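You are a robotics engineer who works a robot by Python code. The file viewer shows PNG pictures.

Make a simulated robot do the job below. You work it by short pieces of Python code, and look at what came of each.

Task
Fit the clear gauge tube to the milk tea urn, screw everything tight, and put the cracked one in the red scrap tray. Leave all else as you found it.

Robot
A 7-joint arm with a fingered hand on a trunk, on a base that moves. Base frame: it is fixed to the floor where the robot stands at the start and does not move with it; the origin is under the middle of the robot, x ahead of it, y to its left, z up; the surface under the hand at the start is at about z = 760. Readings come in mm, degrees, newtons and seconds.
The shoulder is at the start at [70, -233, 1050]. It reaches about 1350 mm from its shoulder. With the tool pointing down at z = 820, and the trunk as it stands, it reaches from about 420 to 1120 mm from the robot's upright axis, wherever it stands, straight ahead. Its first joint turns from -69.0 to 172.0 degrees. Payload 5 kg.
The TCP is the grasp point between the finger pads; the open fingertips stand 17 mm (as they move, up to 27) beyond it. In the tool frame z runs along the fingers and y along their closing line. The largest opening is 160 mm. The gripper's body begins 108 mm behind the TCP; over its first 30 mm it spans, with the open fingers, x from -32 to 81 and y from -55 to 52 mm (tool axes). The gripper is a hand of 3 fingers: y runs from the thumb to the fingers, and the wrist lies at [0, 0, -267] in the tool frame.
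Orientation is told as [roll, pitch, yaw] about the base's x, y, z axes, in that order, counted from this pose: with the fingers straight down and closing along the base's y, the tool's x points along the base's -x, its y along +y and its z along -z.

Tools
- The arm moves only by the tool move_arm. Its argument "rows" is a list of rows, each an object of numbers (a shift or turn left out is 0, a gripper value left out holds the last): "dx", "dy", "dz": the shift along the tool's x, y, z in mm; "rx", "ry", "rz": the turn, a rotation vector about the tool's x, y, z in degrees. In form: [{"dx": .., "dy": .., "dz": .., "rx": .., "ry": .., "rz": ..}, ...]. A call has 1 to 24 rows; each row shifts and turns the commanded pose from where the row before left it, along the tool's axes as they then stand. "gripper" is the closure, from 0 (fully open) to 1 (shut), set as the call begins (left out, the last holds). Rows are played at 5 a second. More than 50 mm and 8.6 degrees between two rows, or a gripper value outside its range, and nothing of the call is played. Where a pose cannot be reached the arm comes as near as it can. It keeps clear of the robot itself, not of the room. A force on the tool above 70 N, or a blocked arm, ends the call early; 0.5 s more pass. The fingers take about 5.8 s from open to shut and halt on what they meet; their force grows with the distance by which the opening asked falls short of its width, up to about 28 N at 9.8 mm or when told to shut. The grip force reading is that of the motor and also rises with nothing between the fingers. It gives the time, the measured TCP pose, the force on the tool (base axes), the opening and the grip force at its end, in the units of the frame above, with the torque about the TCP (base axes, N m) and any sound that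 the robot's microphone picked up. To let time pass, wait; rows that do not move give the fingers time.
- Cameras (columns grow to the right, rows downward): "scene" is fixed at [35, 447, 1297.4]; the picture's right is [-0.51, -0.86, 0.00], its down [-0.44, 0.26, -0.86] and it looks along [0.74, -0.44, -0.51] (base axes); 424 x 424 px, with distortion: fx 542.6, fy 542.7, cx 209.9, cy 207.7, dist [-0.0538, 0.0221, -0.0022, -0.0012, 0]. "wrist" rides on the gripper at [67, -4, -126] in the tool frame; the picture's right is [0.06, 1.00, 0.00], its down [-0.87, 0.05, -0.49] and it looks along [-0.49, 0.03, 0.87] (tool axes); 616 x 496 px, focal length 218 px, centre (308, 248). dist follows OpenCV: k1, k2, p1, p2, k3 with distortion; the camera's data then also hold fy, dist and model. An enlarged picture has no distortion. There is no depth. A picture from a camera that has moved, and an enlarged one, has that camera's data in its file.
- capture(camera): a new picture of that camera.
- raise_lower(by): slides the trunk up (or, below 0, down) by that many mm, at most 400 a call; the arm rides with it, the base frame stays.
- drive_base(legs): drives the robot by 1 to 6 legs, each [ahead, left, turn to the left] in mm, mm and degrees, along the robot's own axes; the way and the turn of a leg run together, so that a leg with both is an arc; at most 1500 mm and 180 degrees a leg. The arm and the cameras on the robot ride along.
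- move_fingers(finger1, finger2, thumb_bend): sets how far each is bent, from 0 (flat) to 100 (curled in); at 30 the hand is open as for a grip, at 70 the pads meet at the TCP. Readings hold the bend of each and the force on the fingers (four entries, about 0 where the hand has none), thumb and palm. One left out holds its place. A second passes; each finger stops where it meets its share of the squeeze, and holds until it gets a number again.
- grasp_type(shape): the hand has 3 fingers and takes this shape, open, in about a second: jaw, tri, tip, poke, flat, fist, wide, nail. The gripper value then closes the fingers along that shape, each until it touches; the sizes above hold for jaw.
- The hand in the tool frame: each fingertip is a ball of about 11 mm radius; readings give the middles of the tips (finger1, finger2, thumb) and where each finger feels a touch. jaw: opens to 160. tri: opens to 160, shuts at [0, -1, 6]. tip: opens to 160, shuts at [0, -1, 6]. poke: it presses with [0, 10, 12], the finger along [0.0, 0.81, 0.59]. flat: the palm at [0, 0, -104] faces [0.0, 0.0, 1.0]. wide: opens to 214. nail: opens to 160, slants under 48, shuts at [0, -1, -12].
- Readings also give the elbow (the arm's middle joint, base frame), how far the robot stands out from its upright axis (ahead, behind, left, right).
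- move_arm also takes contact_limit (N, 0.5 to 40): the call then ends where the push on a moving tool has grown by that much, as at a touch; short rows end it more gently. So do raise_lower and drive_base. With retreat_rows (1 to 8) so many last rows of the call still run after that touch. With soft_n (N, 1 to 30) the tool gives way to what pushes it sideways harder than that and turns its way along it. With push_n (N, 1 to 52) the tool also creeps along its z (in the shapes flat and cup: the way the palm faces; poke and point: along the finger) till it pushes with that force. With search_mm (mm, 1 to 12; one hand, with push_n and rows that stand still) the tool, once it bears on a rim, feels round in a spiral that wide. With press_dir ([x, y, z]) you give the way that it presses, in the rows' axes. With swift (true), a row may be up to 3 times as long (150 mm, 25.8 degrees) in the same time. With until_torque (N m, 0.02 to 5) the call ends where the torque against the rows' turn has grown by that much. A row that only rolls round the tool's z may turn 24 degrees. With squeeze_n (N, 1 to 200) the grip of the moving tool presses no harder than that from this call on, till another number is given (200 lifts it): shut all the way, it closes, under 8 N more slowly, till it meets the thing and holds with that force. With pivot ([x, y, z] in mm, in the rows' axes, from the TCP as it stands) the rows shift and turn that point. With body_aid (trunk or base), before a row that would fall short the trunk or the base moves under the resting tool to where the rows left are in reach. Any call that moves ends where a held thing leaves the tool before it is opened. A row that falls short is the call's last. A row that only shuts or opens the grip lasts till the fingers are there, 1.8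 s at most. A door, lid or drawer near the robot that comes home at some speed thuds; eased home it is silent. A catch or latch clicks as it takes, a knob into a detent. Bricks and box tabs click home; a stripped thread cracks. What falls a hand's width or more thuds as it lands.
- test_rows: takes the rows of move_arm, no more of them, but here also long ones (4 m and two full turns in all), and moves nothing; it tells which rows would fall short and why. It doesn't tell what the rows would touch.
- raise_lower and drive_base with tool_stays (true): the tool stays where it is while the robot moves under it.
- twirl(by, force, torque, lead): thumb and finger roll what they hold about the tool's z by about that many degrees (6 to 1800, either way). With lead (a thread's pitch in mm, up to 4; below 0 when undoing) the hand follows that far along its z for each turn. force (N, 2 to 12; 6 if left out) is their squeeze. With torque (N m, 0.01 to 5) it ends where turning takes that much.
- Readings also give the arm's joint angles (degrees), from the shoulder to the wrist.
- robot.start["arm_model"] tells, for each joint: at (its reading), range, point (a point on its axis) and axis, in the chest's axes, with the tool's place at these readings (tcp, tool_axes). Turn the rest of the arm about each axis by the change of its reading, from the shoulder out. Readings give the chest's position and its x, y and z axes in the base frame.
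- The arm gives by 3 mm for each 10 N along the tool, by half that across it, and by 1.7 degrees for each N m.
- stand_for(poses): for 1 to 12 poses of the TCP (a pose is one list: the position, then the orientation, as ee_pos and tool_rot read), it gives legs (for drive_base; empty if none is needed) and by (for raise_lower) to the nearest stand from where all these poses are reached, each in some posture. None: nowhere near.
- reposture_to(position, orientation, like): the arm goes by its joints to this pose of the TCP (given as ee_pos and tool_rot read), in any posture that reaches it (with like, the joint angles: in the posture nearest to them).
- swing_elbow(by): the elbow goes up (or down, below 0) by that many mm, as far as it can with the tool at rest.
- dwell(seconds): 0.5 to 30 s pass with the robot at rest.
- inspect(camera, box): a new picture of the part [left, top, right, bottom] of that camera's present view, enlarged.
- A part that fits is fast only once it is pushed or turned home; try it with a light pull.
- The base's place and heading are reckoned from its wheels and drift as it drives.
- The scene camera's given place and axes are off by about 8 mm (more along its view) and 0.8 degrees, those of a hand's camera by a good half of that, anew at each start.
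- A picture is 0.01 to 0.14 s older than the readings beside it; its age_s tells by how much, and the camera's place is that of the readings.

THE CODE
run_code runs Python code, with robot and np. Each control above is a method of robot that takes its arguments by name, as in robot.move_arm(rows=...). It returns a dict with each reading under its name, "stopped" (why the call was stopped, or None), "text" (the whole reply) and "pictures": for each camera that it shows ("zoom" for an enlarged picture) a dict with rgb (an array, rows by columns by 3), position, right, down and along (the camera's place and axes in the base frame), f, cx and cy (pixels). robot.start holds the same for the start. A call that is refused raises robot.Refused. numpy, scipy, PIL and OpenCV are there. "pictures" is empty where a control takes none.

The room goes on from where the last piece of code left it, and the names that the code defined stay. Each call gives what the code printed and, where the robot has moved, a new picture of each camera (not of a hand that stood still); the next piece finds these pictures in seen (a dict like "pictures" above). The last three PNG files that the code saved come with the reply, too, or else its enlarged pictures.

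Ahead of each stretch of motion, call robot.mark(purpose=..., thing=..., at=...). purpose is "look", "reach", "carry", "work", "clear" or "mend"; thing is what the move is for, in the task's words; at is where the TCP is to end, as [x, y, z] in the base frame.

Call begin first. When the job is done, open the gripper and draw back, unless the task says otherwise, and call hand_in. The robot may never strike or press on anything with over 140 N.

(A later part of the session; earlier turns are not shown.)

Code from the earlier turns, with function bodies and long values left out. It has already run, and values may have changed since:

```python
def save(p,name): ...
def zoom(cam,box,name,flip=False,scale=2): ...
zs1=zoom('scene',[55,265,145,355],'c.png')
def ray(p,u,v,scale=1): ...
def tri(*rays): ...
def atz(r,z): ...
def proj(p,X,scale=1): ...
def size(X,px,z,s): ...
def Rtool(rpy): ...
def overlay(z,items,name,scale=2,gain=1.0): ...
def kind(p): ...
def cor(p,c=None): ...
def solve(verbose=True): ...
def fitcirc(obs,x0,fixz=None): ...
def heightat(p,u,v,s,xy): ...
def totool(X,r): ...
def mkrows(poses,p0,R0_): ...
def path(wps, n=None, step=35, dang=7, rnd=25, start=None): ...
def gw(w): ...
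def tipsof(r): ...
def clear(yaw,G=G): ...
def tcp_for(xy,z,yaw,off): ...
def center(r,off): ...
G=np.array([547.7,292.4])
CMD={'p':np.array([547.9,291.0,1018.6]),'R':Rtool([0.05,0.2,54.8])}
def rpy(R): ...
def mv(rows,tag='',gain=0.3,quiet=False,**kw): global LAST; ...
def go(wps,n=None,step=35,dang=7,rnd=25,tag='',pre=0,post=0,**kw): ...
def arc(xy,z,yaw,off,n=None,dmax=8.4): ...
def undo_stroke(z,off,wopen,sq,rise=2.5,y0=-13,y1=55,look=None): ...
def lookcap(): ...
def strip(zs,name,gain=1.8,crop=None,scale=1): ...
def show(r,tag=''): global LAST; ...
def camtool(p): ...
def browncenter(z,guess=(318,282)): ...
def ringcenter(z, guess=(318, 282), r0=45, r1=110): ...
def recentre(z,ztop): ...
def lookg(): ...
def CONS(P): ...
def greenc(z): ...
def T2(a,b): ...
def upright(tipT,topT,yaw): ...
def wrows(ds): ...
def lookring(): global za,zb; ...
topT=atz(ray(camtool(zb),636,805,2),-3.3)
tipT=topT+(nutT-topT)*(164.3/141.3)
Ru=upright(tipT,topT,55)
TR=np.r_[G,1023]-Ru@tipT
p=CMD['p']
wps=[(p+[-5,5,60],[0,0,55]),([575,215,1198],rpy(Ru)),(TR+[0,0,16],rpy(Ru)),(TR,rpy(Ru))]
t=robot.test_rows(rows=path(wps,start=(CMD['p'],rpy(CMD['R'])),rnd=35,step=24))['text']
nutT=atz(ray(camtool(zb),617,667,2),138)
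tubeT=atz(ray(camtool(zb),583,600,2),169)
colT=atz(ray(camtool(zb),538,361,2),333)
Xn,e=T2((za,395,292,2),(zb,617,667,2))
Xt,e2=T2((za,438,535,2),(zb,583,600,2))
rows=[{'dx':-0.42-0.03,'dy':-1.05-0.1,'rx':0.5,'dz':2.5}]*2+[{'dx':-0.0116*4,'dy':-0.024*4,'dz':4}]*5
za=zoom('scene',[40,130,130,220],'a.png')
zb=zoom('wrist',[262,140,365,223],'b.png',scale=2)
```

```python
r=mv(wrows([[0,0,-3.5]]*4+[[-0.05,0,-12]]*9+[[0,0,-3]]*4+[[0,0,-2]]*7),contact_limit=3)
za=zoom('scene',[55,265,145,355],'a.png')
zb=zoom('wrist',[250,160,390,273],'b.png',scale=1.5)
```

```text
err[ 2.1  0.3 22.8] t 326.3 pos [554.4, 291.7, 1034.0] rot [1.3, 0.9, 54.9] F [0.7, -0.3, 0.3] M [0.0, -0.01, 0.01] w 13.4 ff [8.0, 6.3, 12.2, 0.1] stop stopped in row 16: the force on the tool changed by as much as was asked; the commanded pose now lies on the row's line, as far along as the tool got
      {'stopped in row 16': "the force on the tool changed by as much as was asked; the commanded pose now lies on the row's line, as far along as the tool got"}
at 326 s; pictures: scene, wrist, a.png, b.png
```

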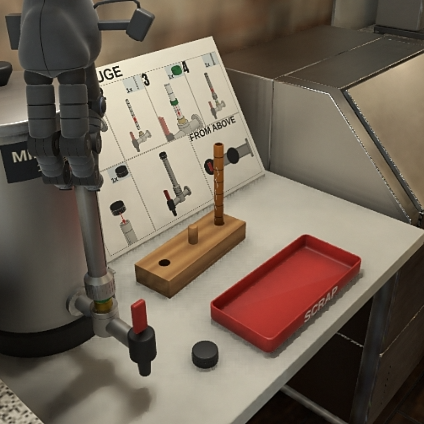

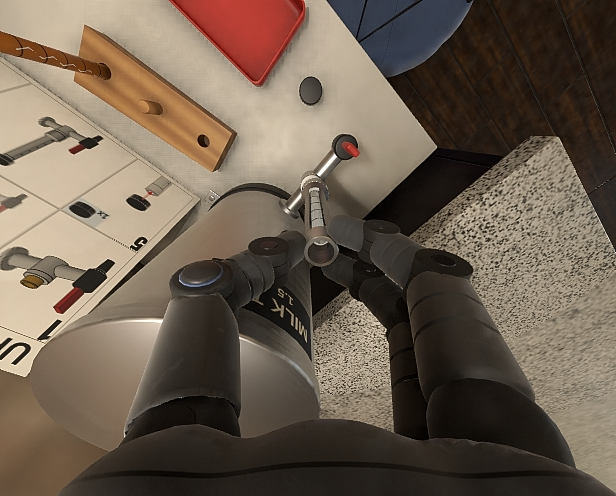

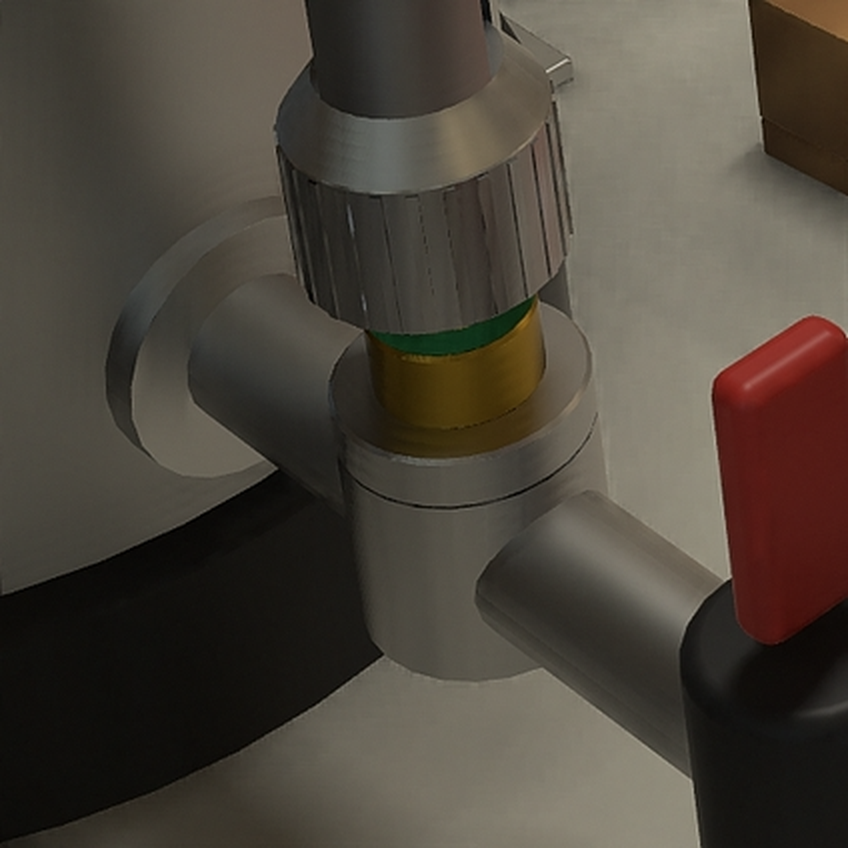

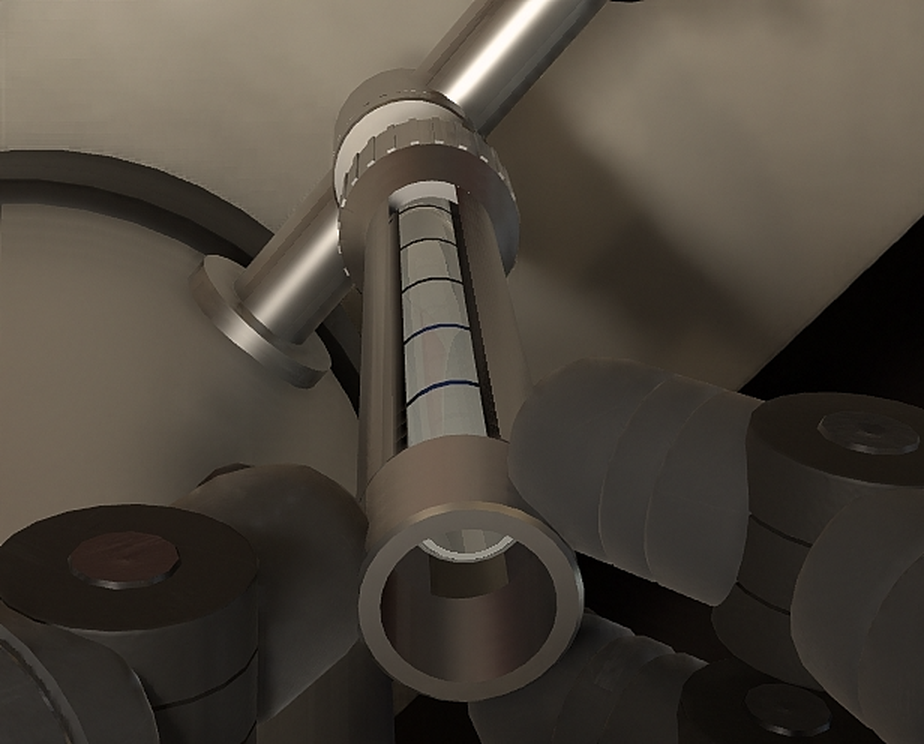

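```python
zc=zoom('wrist',[262,140,365,223],'c.png',scale=2)
nutT=atz(ray(camtool(zb),430,235,1.5),138); colT=atz(ray(camtool(zb),414,179,1.5),183); topT=atz(ray(camtool(zb),470,604,1.5),-3.3); ttT=atz(ray(camtool(zb),467,510,1.5),18.5)
print(nutT,colT,topT,ttT)
for nm,v in dict(nut=nutT,col=colT,top=topT,tube=ttT).items(): print(nm,(CMD['p']+CMD['R']@v).round(1))
print(T2((za,415,115,2),(zb,430,235,1.5)),T2((za,462,377,2),(zb,414,179,1.5)))
```

```text
[ -0.3   3.2 138. ] [ -0.9   0.7 183. ] [ 1.2  4.2 -3.3] [ 1.2  4.9 18.5]
nut [548.  293.9 896. ]
col [549.2 292.9 851. ]
top [ 550.3  293.2 1037.3]
tube [ 549.1  293.6 1015.5]
(array([546.9, 293.8, 895.9]), [0.8, 0.8]) (array([547.8, 292.5, 851.5]), [1.0, 1.0])
at 326 s; pictures: c.png
```

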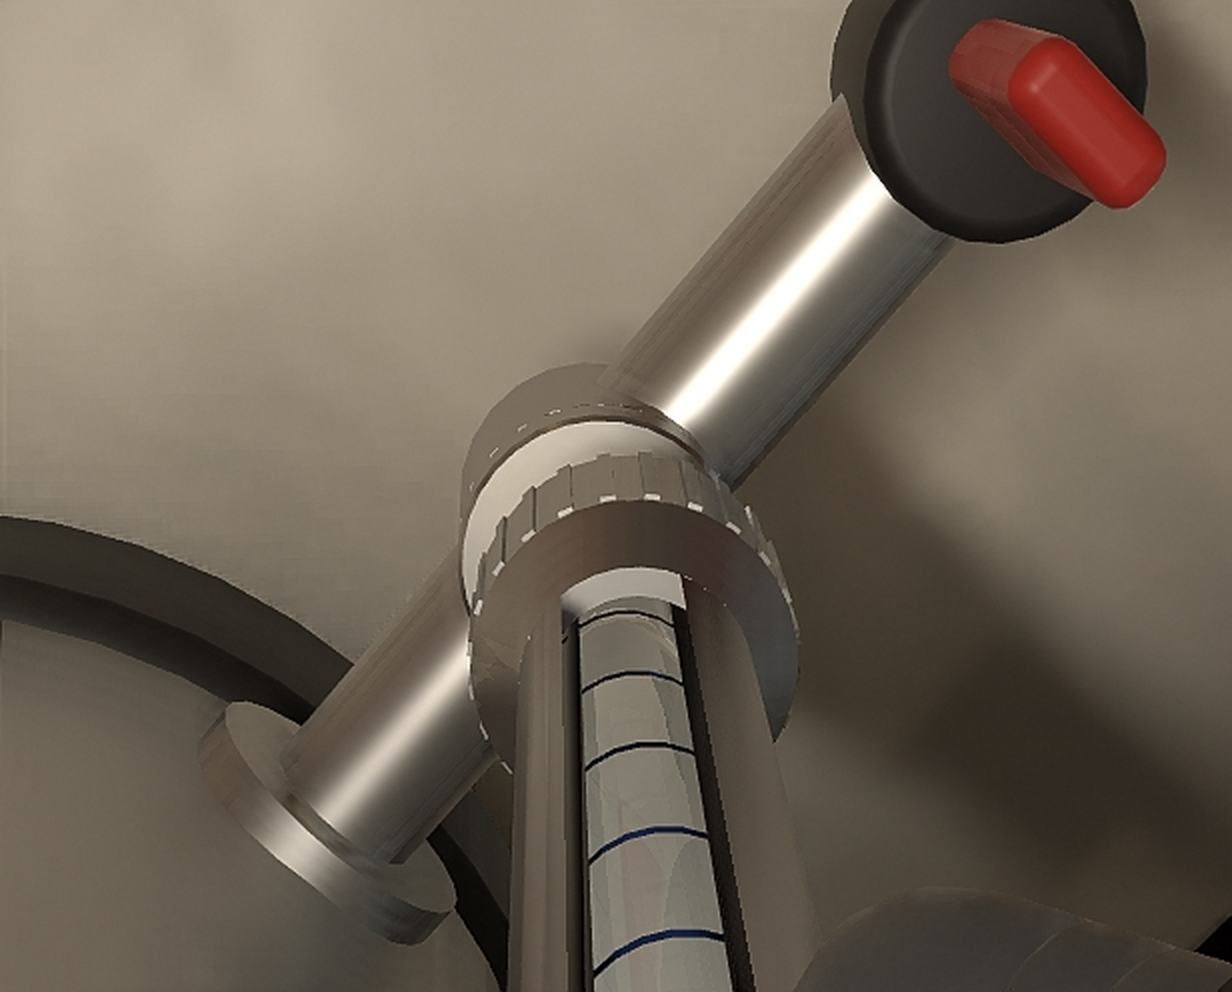

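```python
def align(dtop,dbot,dz,n=3,L=164):
    # shift the top and the bottom of the held guard (base axes)
    e=(np.array(dbot)-dtop)/L; w=np.cross([0,0,-1],[e[0],e[1],0]); w=np.degrees(CMD['R'].T@w)/n
    d=CMD['R'].T@np.r_[dtop,dz]/n
    return [dict(zip(('dx','dy','dz','rx','ry','rz'),[float(v) for v in(*d,*w)]))]*n
r=mv(align([-1.0,-0.3],[1.5,-1.25],1.2),pivot=[1.2,4.2,-3.3],gain=0)
za=zoom('scene',[55,265,145,355],'a.png')
zc=zoom('wrist',[262,140,365,223],'c.png',scale=2)
```

```text
err[-2.3 -1.   1. ] t 327.2 pos [551.0, 290.6, 1035.6] rot [0.4, 0.8, 54.8] F [-0.3, 0.9, -1.8] M [0.0, -0.01, 0.02] w 13.4 ff [8.0, 6.1, 12.1, 0.0] stop None
at 327 s; pictures: scene, wrist, a.png, c.png
```

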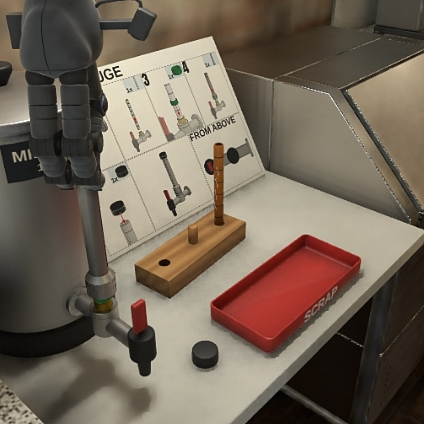

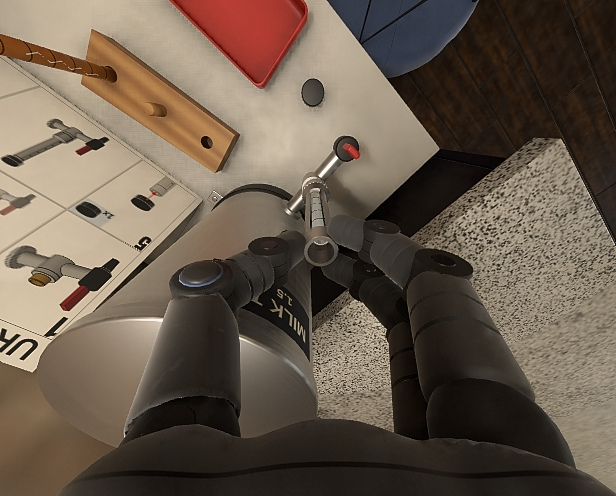

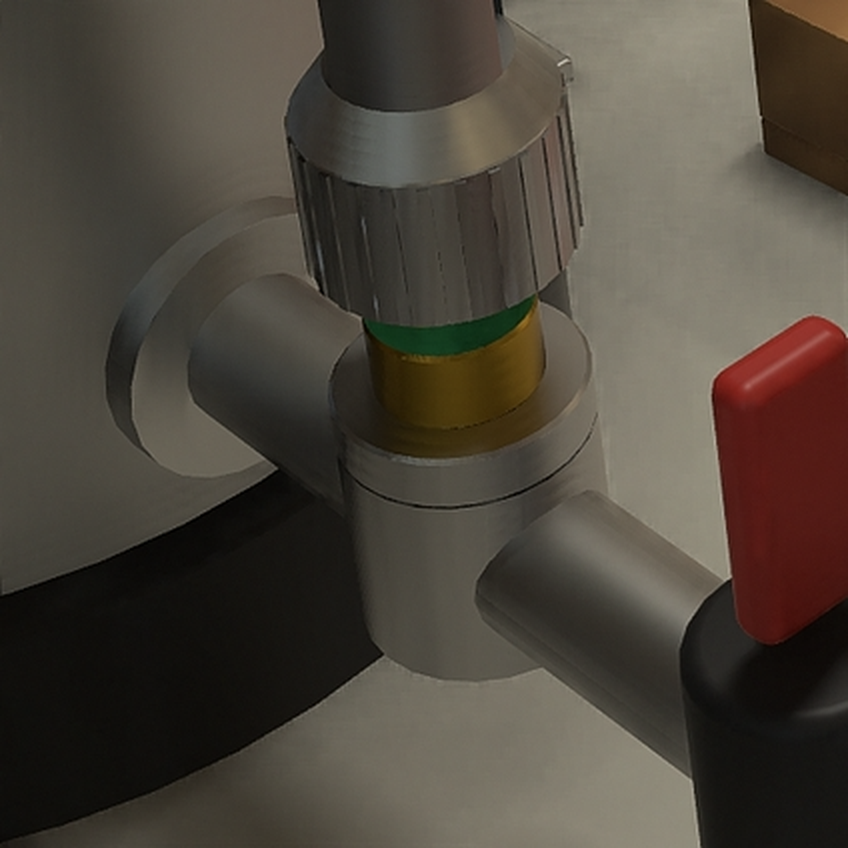

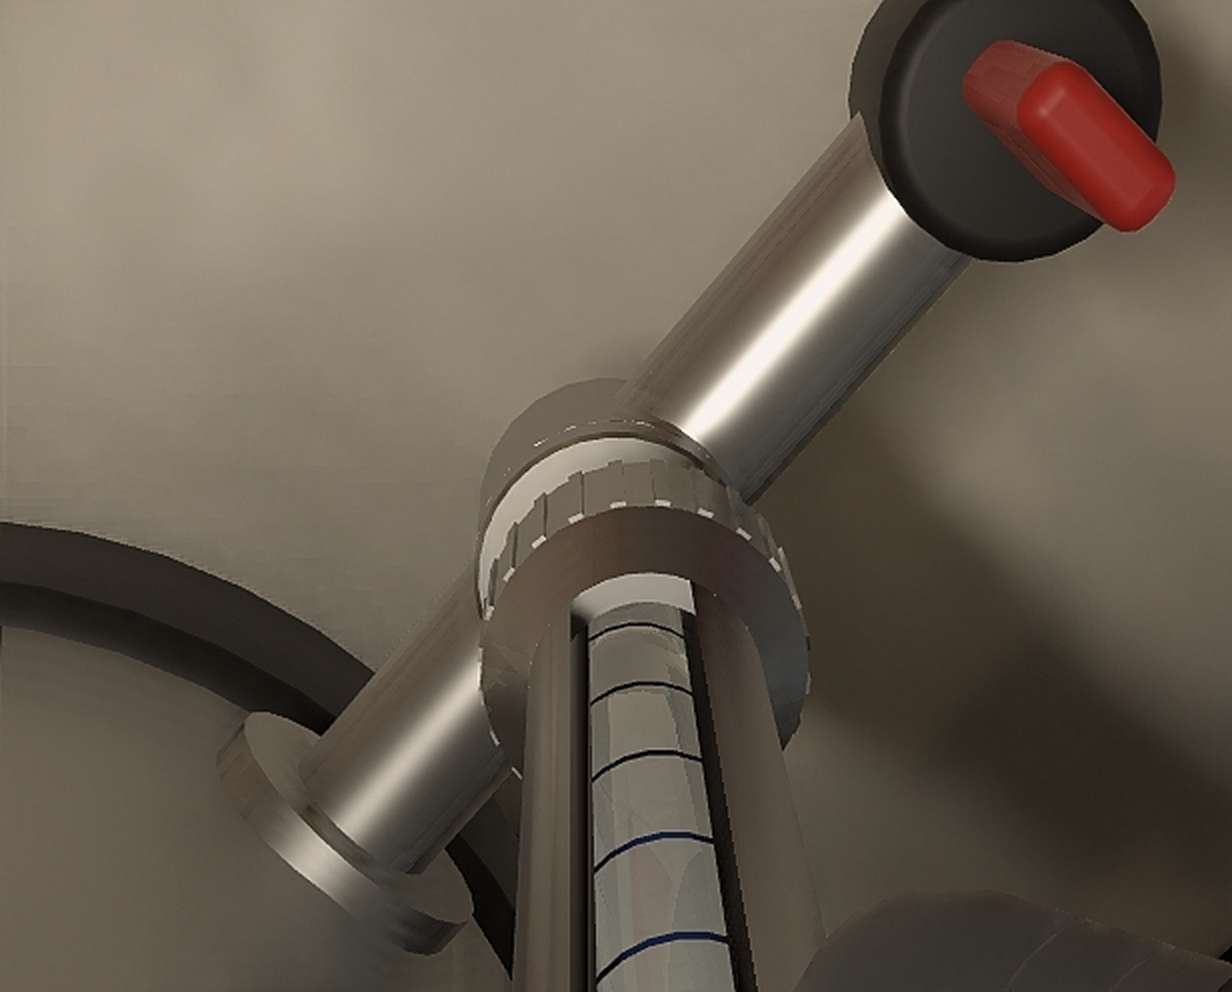

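```python
nutT=atz(ray(camtool(zc),645,668,2),138); colT=atz(ray(camtool(zc),617,573,2),184.2)
for nm,v in dict(nut=nutT,col=colT).items(): print(nm,v,(CMD['p']+CMD['R']@v).round(1))
print(T2((za,425,108,2),(zc,645,668,2)),T2((za,462,377,2),(zc,617,573,2)))
ax=atz(ray(cor(za),462,377,2),851.3)[:2]; print(ax)
overlay(cor(za),[('circ',np.r_[ax,851.3],16.5),('circ',np.r_[ax,874],17.3),('circ',np.r_[ax,897],17.0)],'a.png')
overlay(cor(zs1),[('circ',np.r_[ax,851.3],17.3),('circ',np.r_[ax,874.3],17.0)],'b.png')
```

```text
nut [ -0.5   4.2 138. ] [548.5 293.5 897.2]
col [ -2.2   2.1 184.2] [550.6 293.4 851. ]
(array([545.6, 292.4, 897.2]), [0.4, 0.4]) (array([547.5, 292. , 851.4]), [0.4, 0.4])
[547.3 291.7]
at 327 s; pictures: a.png, b.png
```

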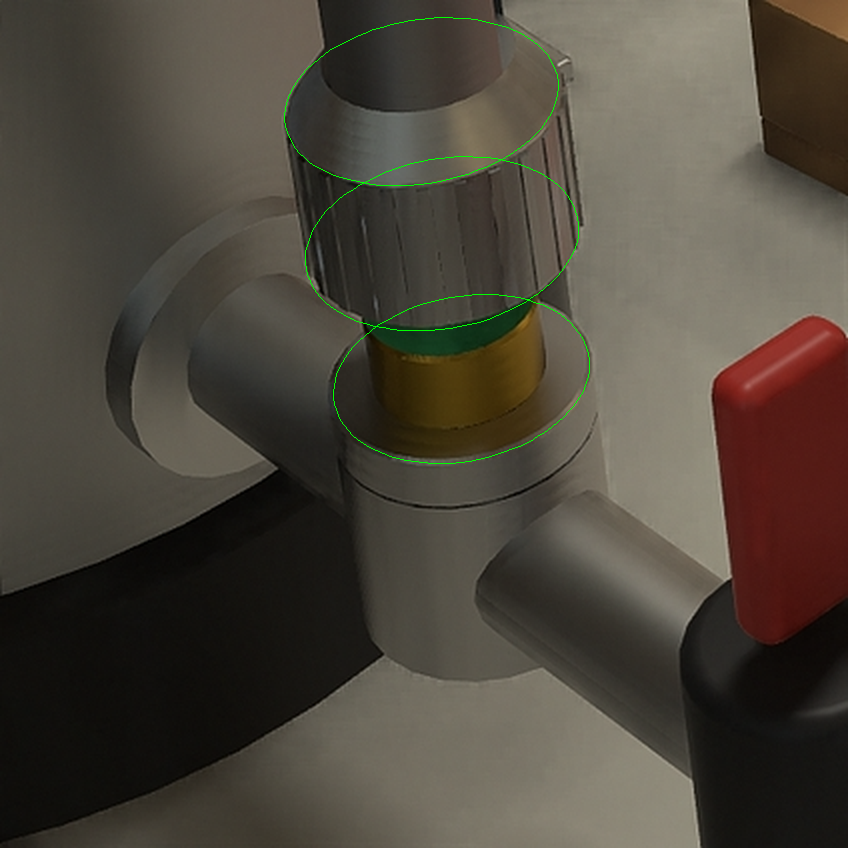

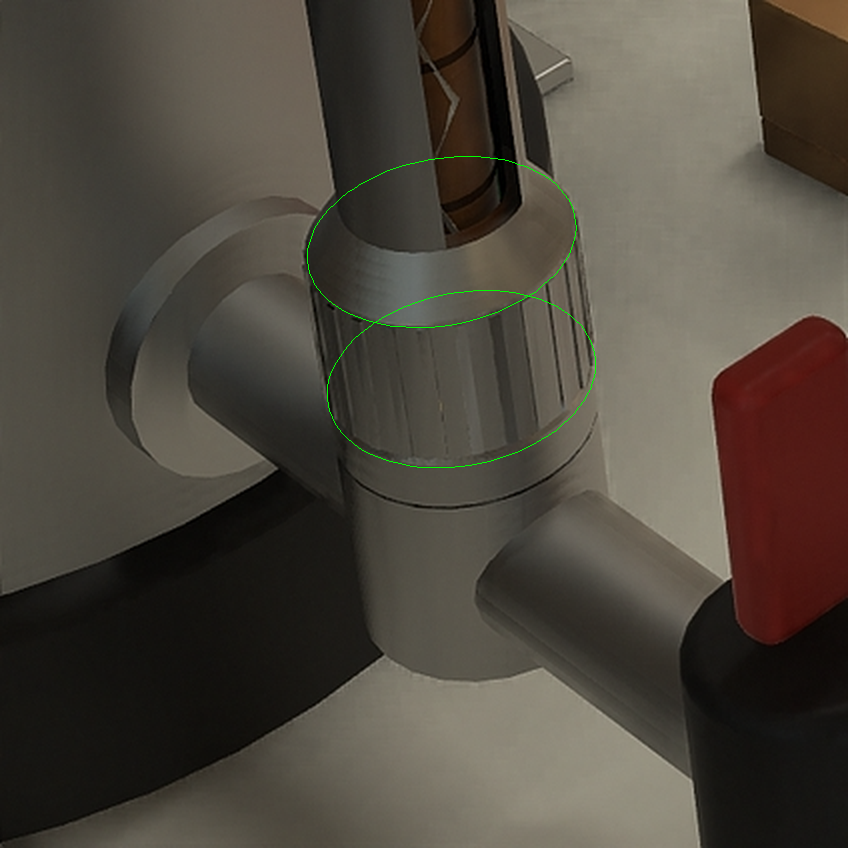

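```python
r=mv(align([0.6,-0.6],[1.9,-0.4],0,n=2)+wrows([[0,0,-1.2]]*3+[[0,0,-2]]*9),pivot=[1.2,4.2,-3.3],contact_limit=3)
za=zoom('scene',[55,265,145,355],'a.png')
zc=zoom('wrist',[262,140,365,223],'c.png',scale=2)
```

```text
err[-2.5  0.2 20.6] t 328.8 pos [551.7, 291.0, 1034.1] rot [0.0, 0.8, 54.8] F [0.1, -0.3, -0.2] M [0.01, 0.01, 0.01] w 13.5 ff [8.1, 6.1, 12.2, 0.0] stop stopped in row 5: the force on the tool changed by as much as was asked; the commanded pose now lies on the row's line, as far along as the tool got
      {'stopped in row 5': "the force on the tool changed by as much as was asked; the commanded pose now lies on the row's line, as far along as the tool got"}
at 329 s; pictures: scene, wrist, a.png, c.png
```

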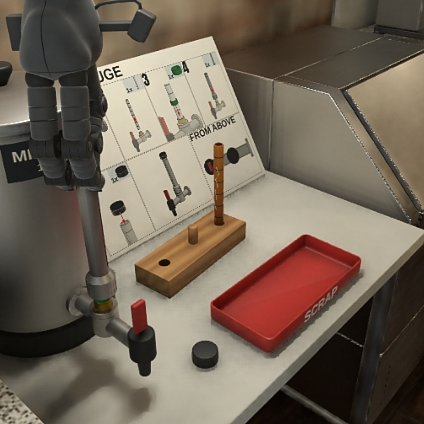

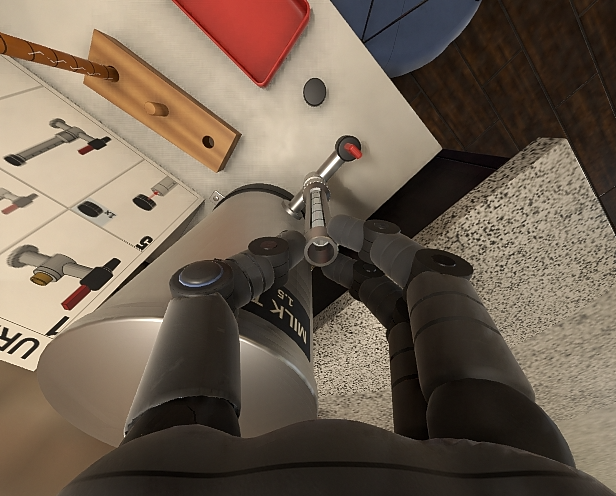

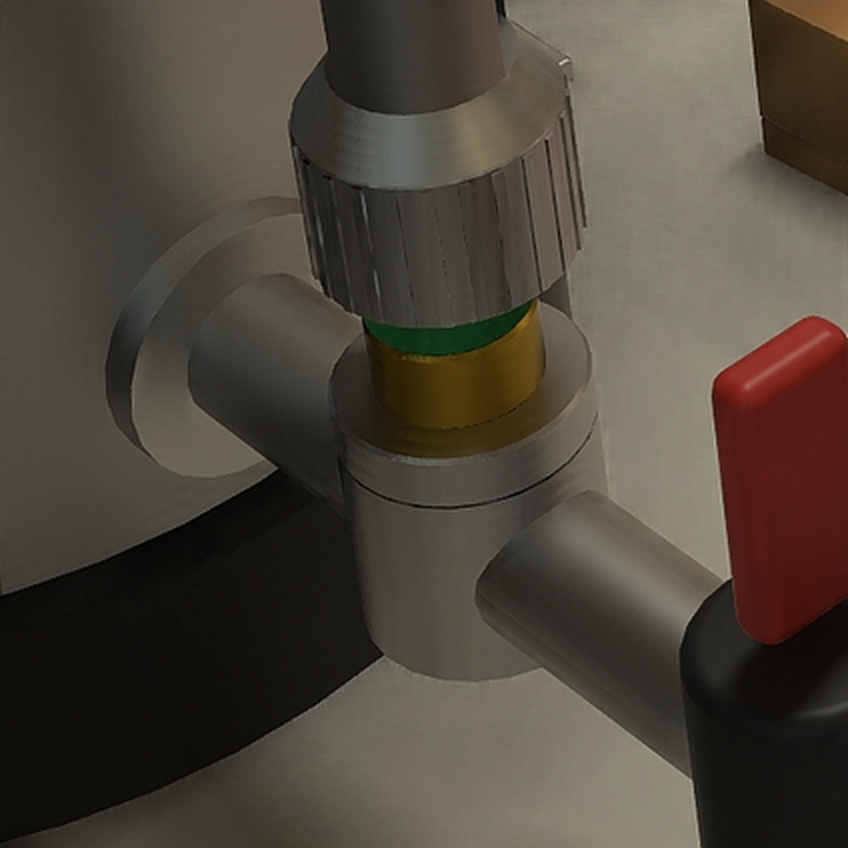

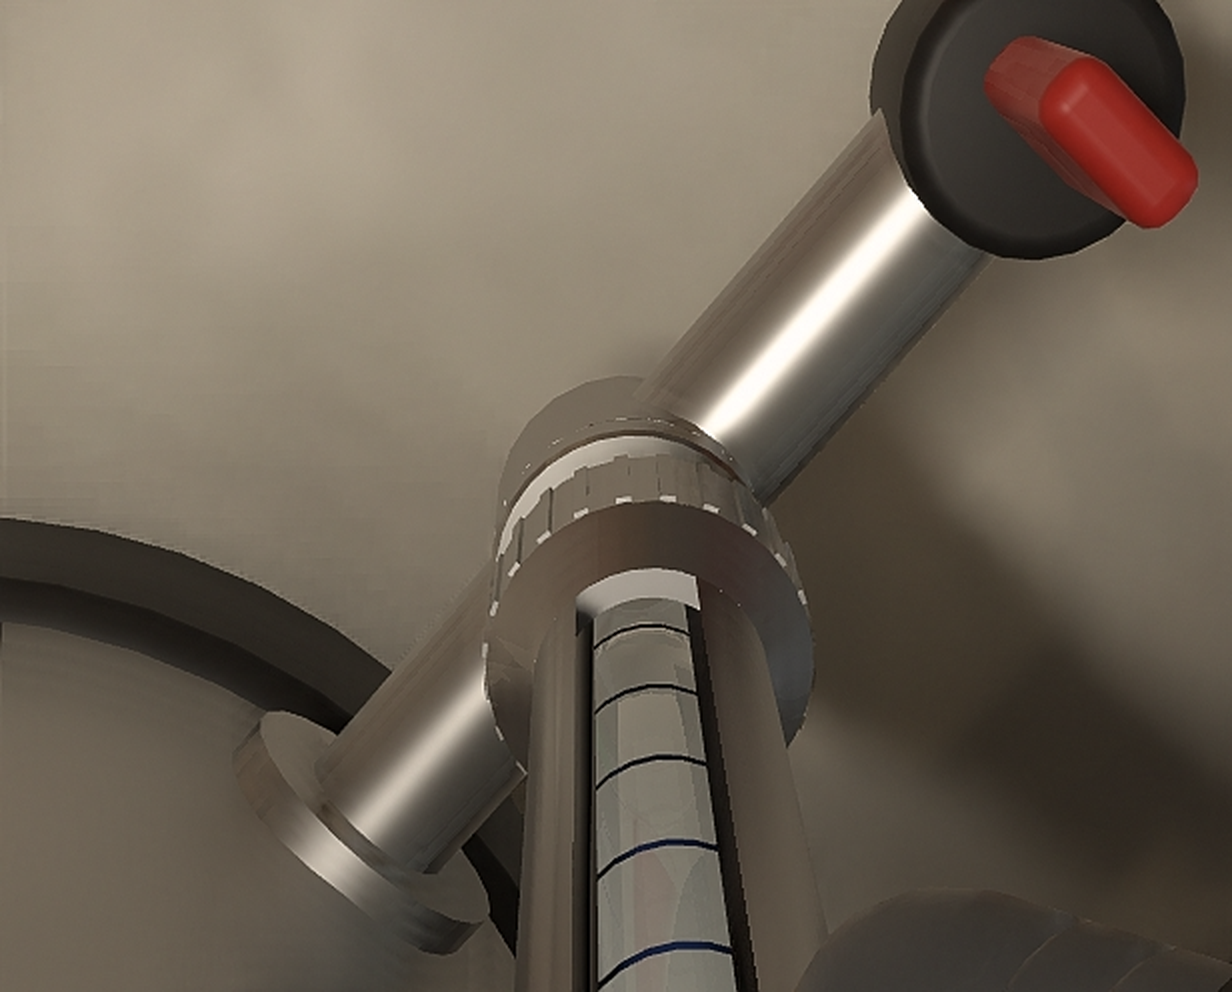

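```python
nutT=atz(ray(camtool(zc),650,663,2),138); colT=atz(ray(camtool(zc),639,571,2),183.2)
for nm,v in dict(nut=nutT,col=colT).items(): print(nm,v,(CMD['p']+CMD['R']@v).round(1))
print(T2((za,429,109,2),(zc,650,663,2)),T2((za,462,377,2),(zc,639,571,2)))
zz=zoom('scene',[68,255,139,326],'a.png')
overlay(cor(zz),[('circ',np.r_[ax,851.3],16.5),('circ',np.r_[ax,863.5],11.1,(255,0,0)),('circ',np.r_[ax,873.5],17.0),('circ',np.r_[ax,896.5],17.0)],'a.png',scale=3,gain=1.4)
zb=zoom('wrist',[250,160,390,273],'b.png',scale=1.5)
```

```text
nut [1.00e-01 4.70e+00 1.38e+02] [546.7 292.1 896.2]
col [ -1.5   4.7 183.2] [547.2 292.9 851. ]
(array([547.4, 292.2, 895.9]), [1.2, 1.2]) (array([547.9, 292.7, 851.6]), [1.2, 1.2])
at 329 s; pictures: a.png, b.png
```

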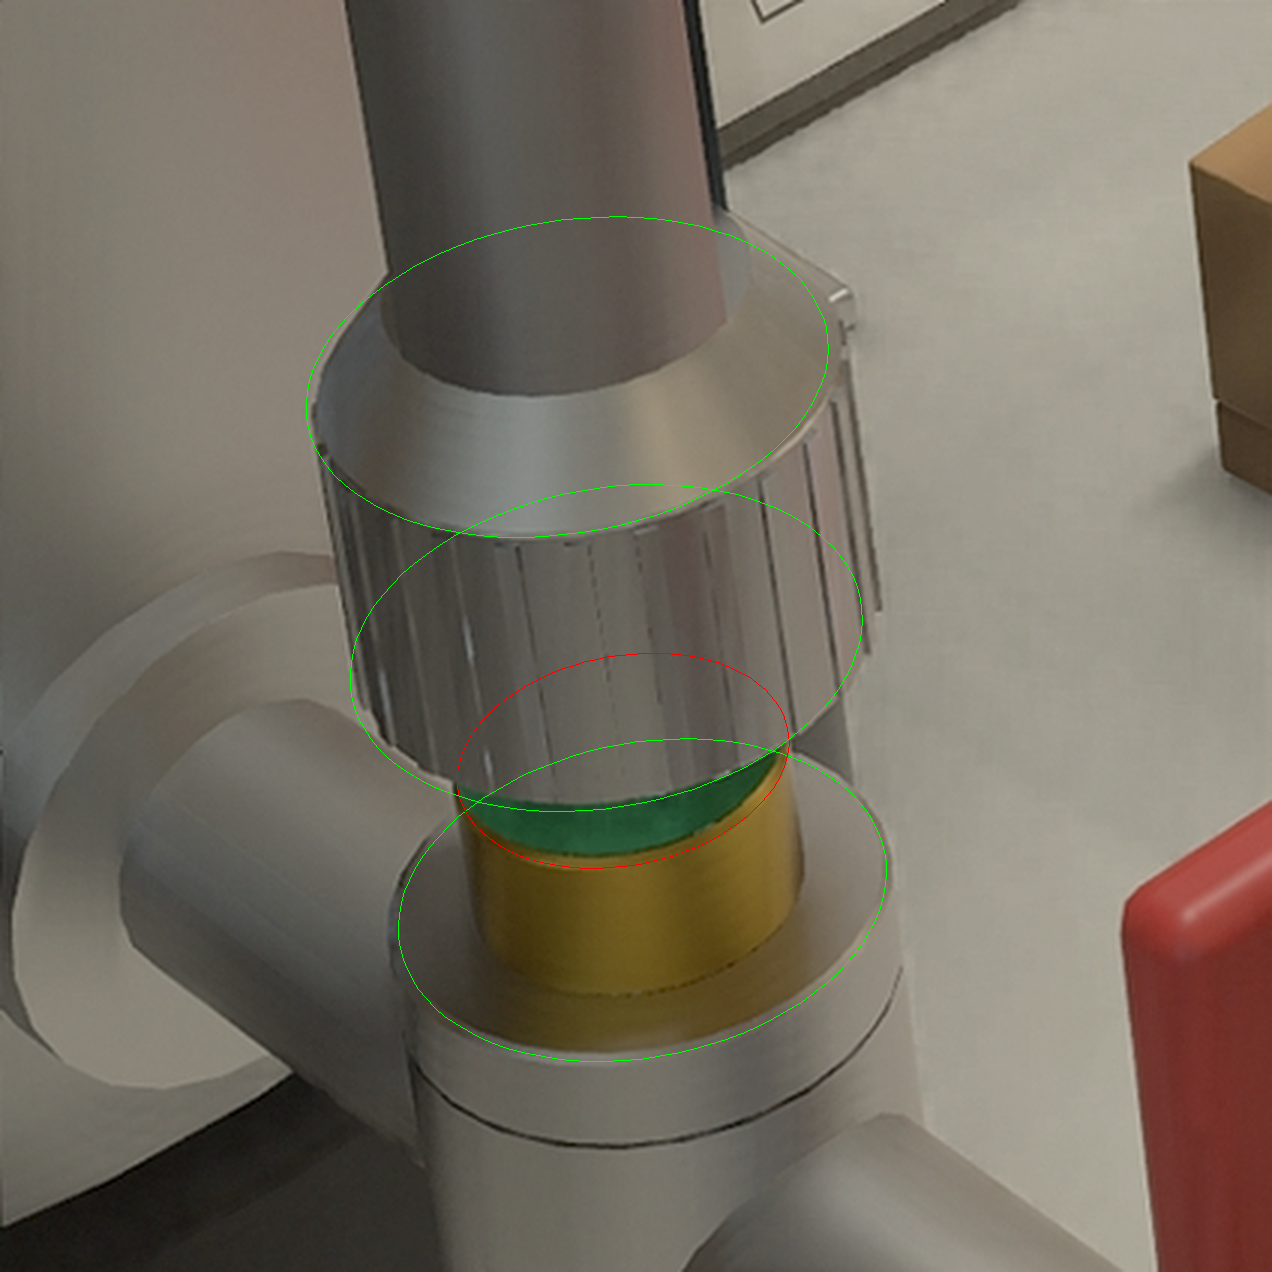

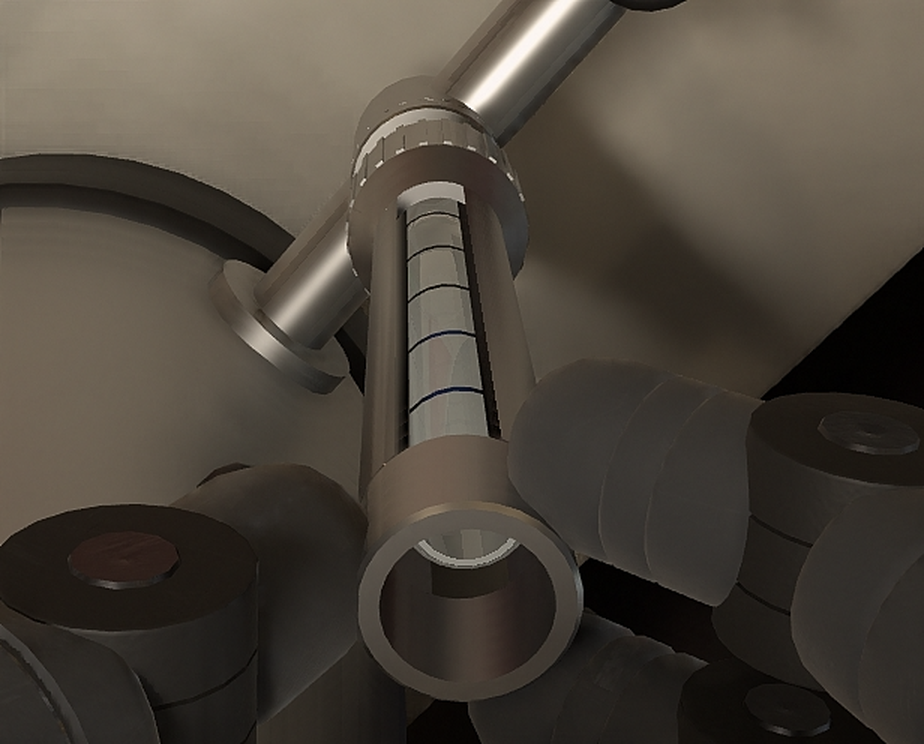

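```python
r=mv(wrows([[0.1,0.15,0.8],[0.45,0.7,0.2]]),gain=0)
zz=zoom('scene',[68,255,139,326],'a.png')
overlay(cor(zz),[('circ',np.r_[ax,851.3],16.5),('circ',np.r_[ax,863.5],11.1,(255,0,0)),('circ',np.r_[ax,897.5],17.0)],'a.png',scale=3,gain=1.4)
zc=zoom('wrist',[262,140,365,223],'c.png',scale=2)
```

```text
err[ 0.4 -0.8 -0.2] t 329.4 pos [552.7, 291.0, 1034.4] rot [0.0, 0.8, 54.8] F [0.4, -0.5, -1.7] M [0.0, -0.01, -0.02] w 13.5 ff [8.0, 6.2, 12.2, 0.1] stop None
at 329 s; pictures: scene, wrist, a.png, c.png
```

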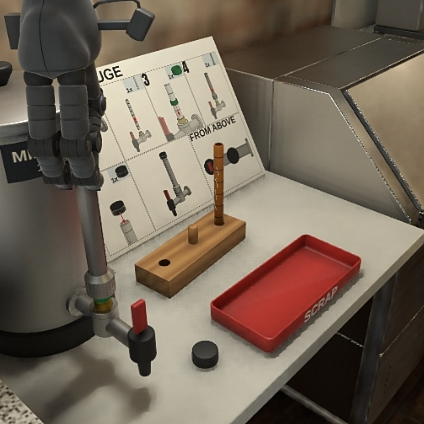

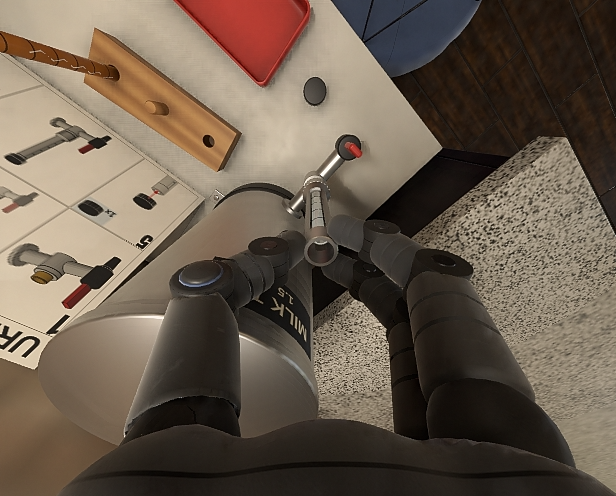

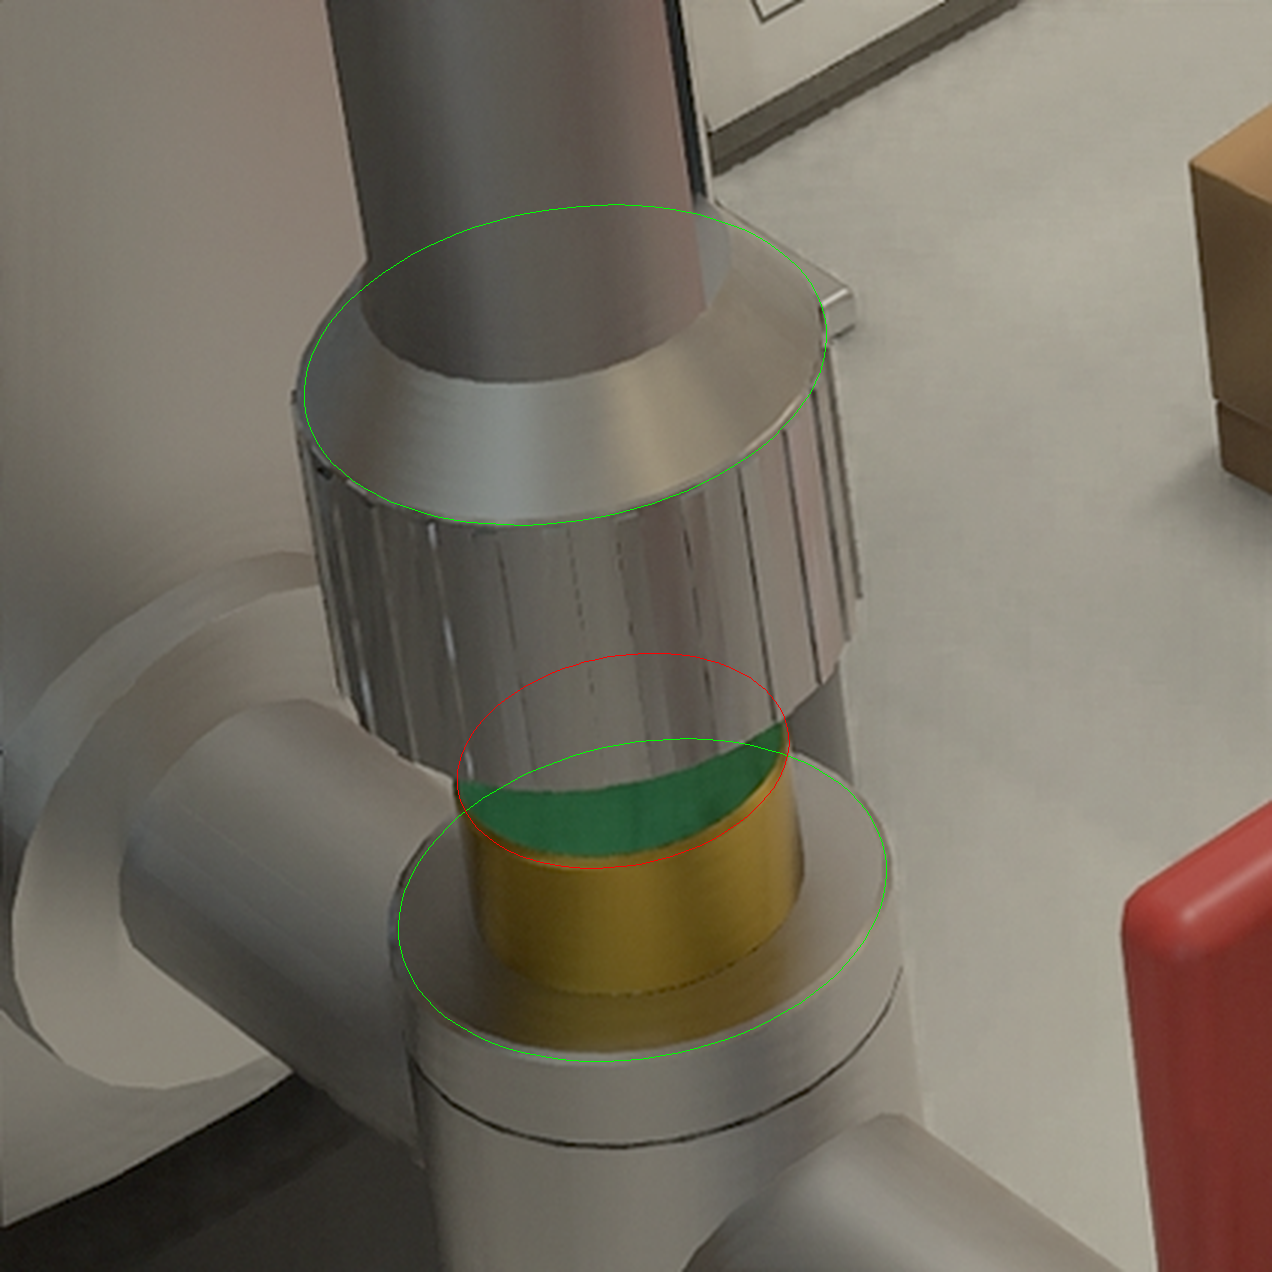

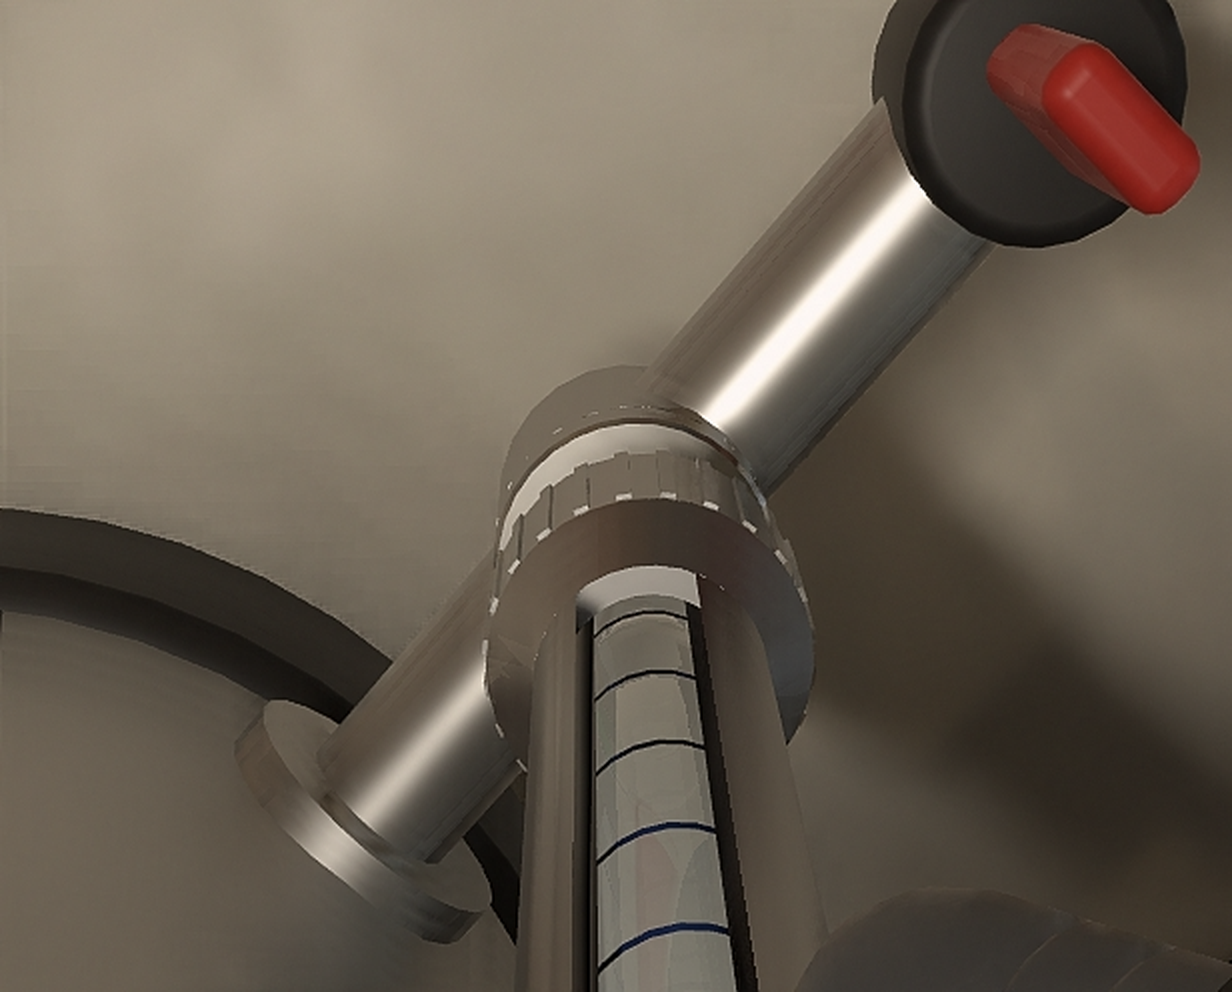

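```python
r=mv(wrows([[0,0,-1.0]]*4+[[0,0,-2]]*9),contact_limit=4)
za=zoom('scene',[55,265,145,355],'a.png')
```

```text
err[ 0.6 -1.6 20.3] t 331.0 pos [552.9, 290.4, 1033.7] rot [0.0, 0.8, 54.8] F [0.2, 0.7, 0.9] M [-0.05, -0.06, -0.03] w 13.9 ff [8.2, 6.4, 12.4, 0.1] stop stopped in row 5: the force on the tool changed by as much as was asked; the commanded pose now lies on the row's line, as far along as the tool got
      {'stopped in row 5': "the force on the tool changed by as much as was asked; the commanded pose now lies on the row's line, as far along as the tool got"}
at 331 s; pictures: scene, wrist, a.png
```

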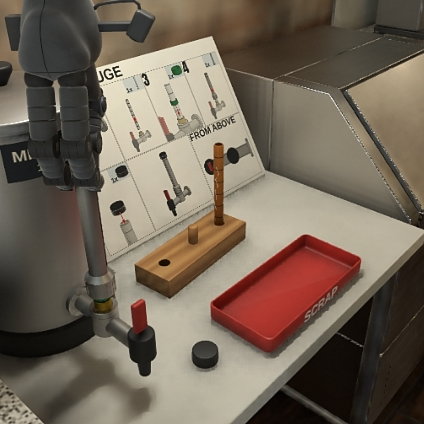

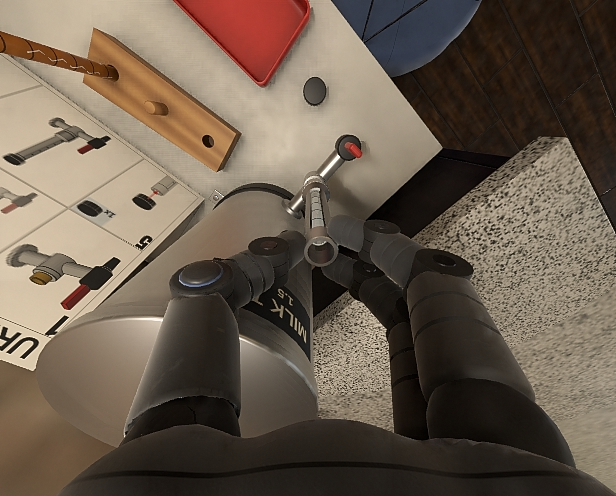

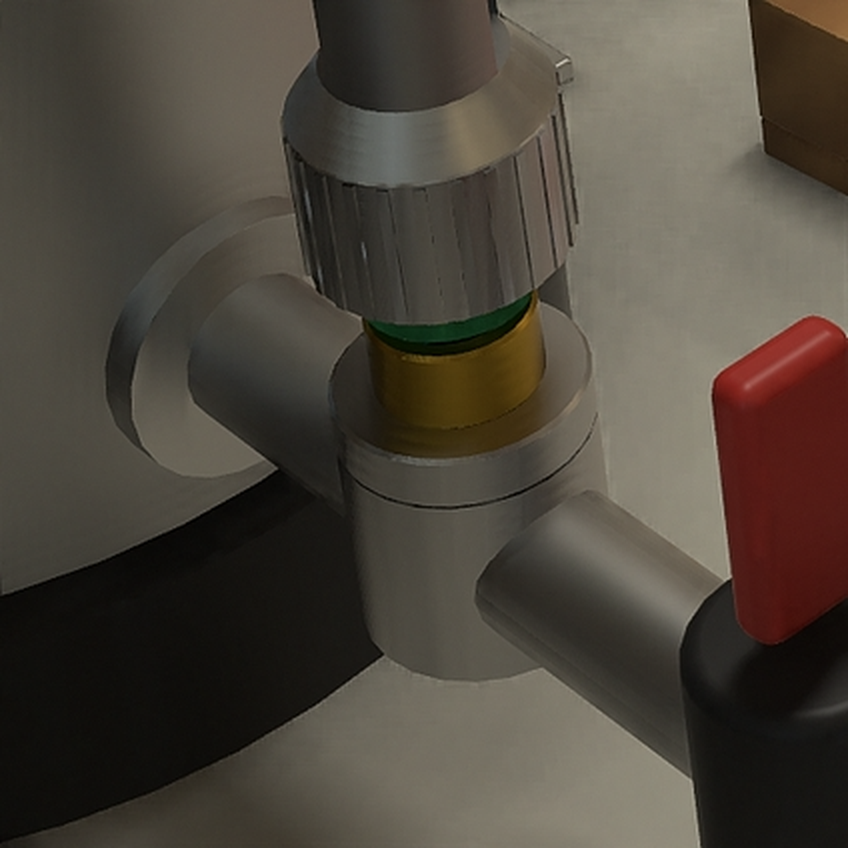

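```python
zz2=zoom('scene',[68,255,139,326],'a.png')
overlay(cor(zz2),[('circ',np.r_[ax,851.3],16.5),('circ',np.r_[ax,896.5],17.0)],'a.png',scale=3,gain=1.8)
zc2=zoom('wrist',[262,140,365,223],'c.png',scale=2)
zb=zoom('wrist',[250,160,390,273],'b.png',scale=1.5)
```

```text
at 331 s; pictures: a.png, c.png, b.png
```

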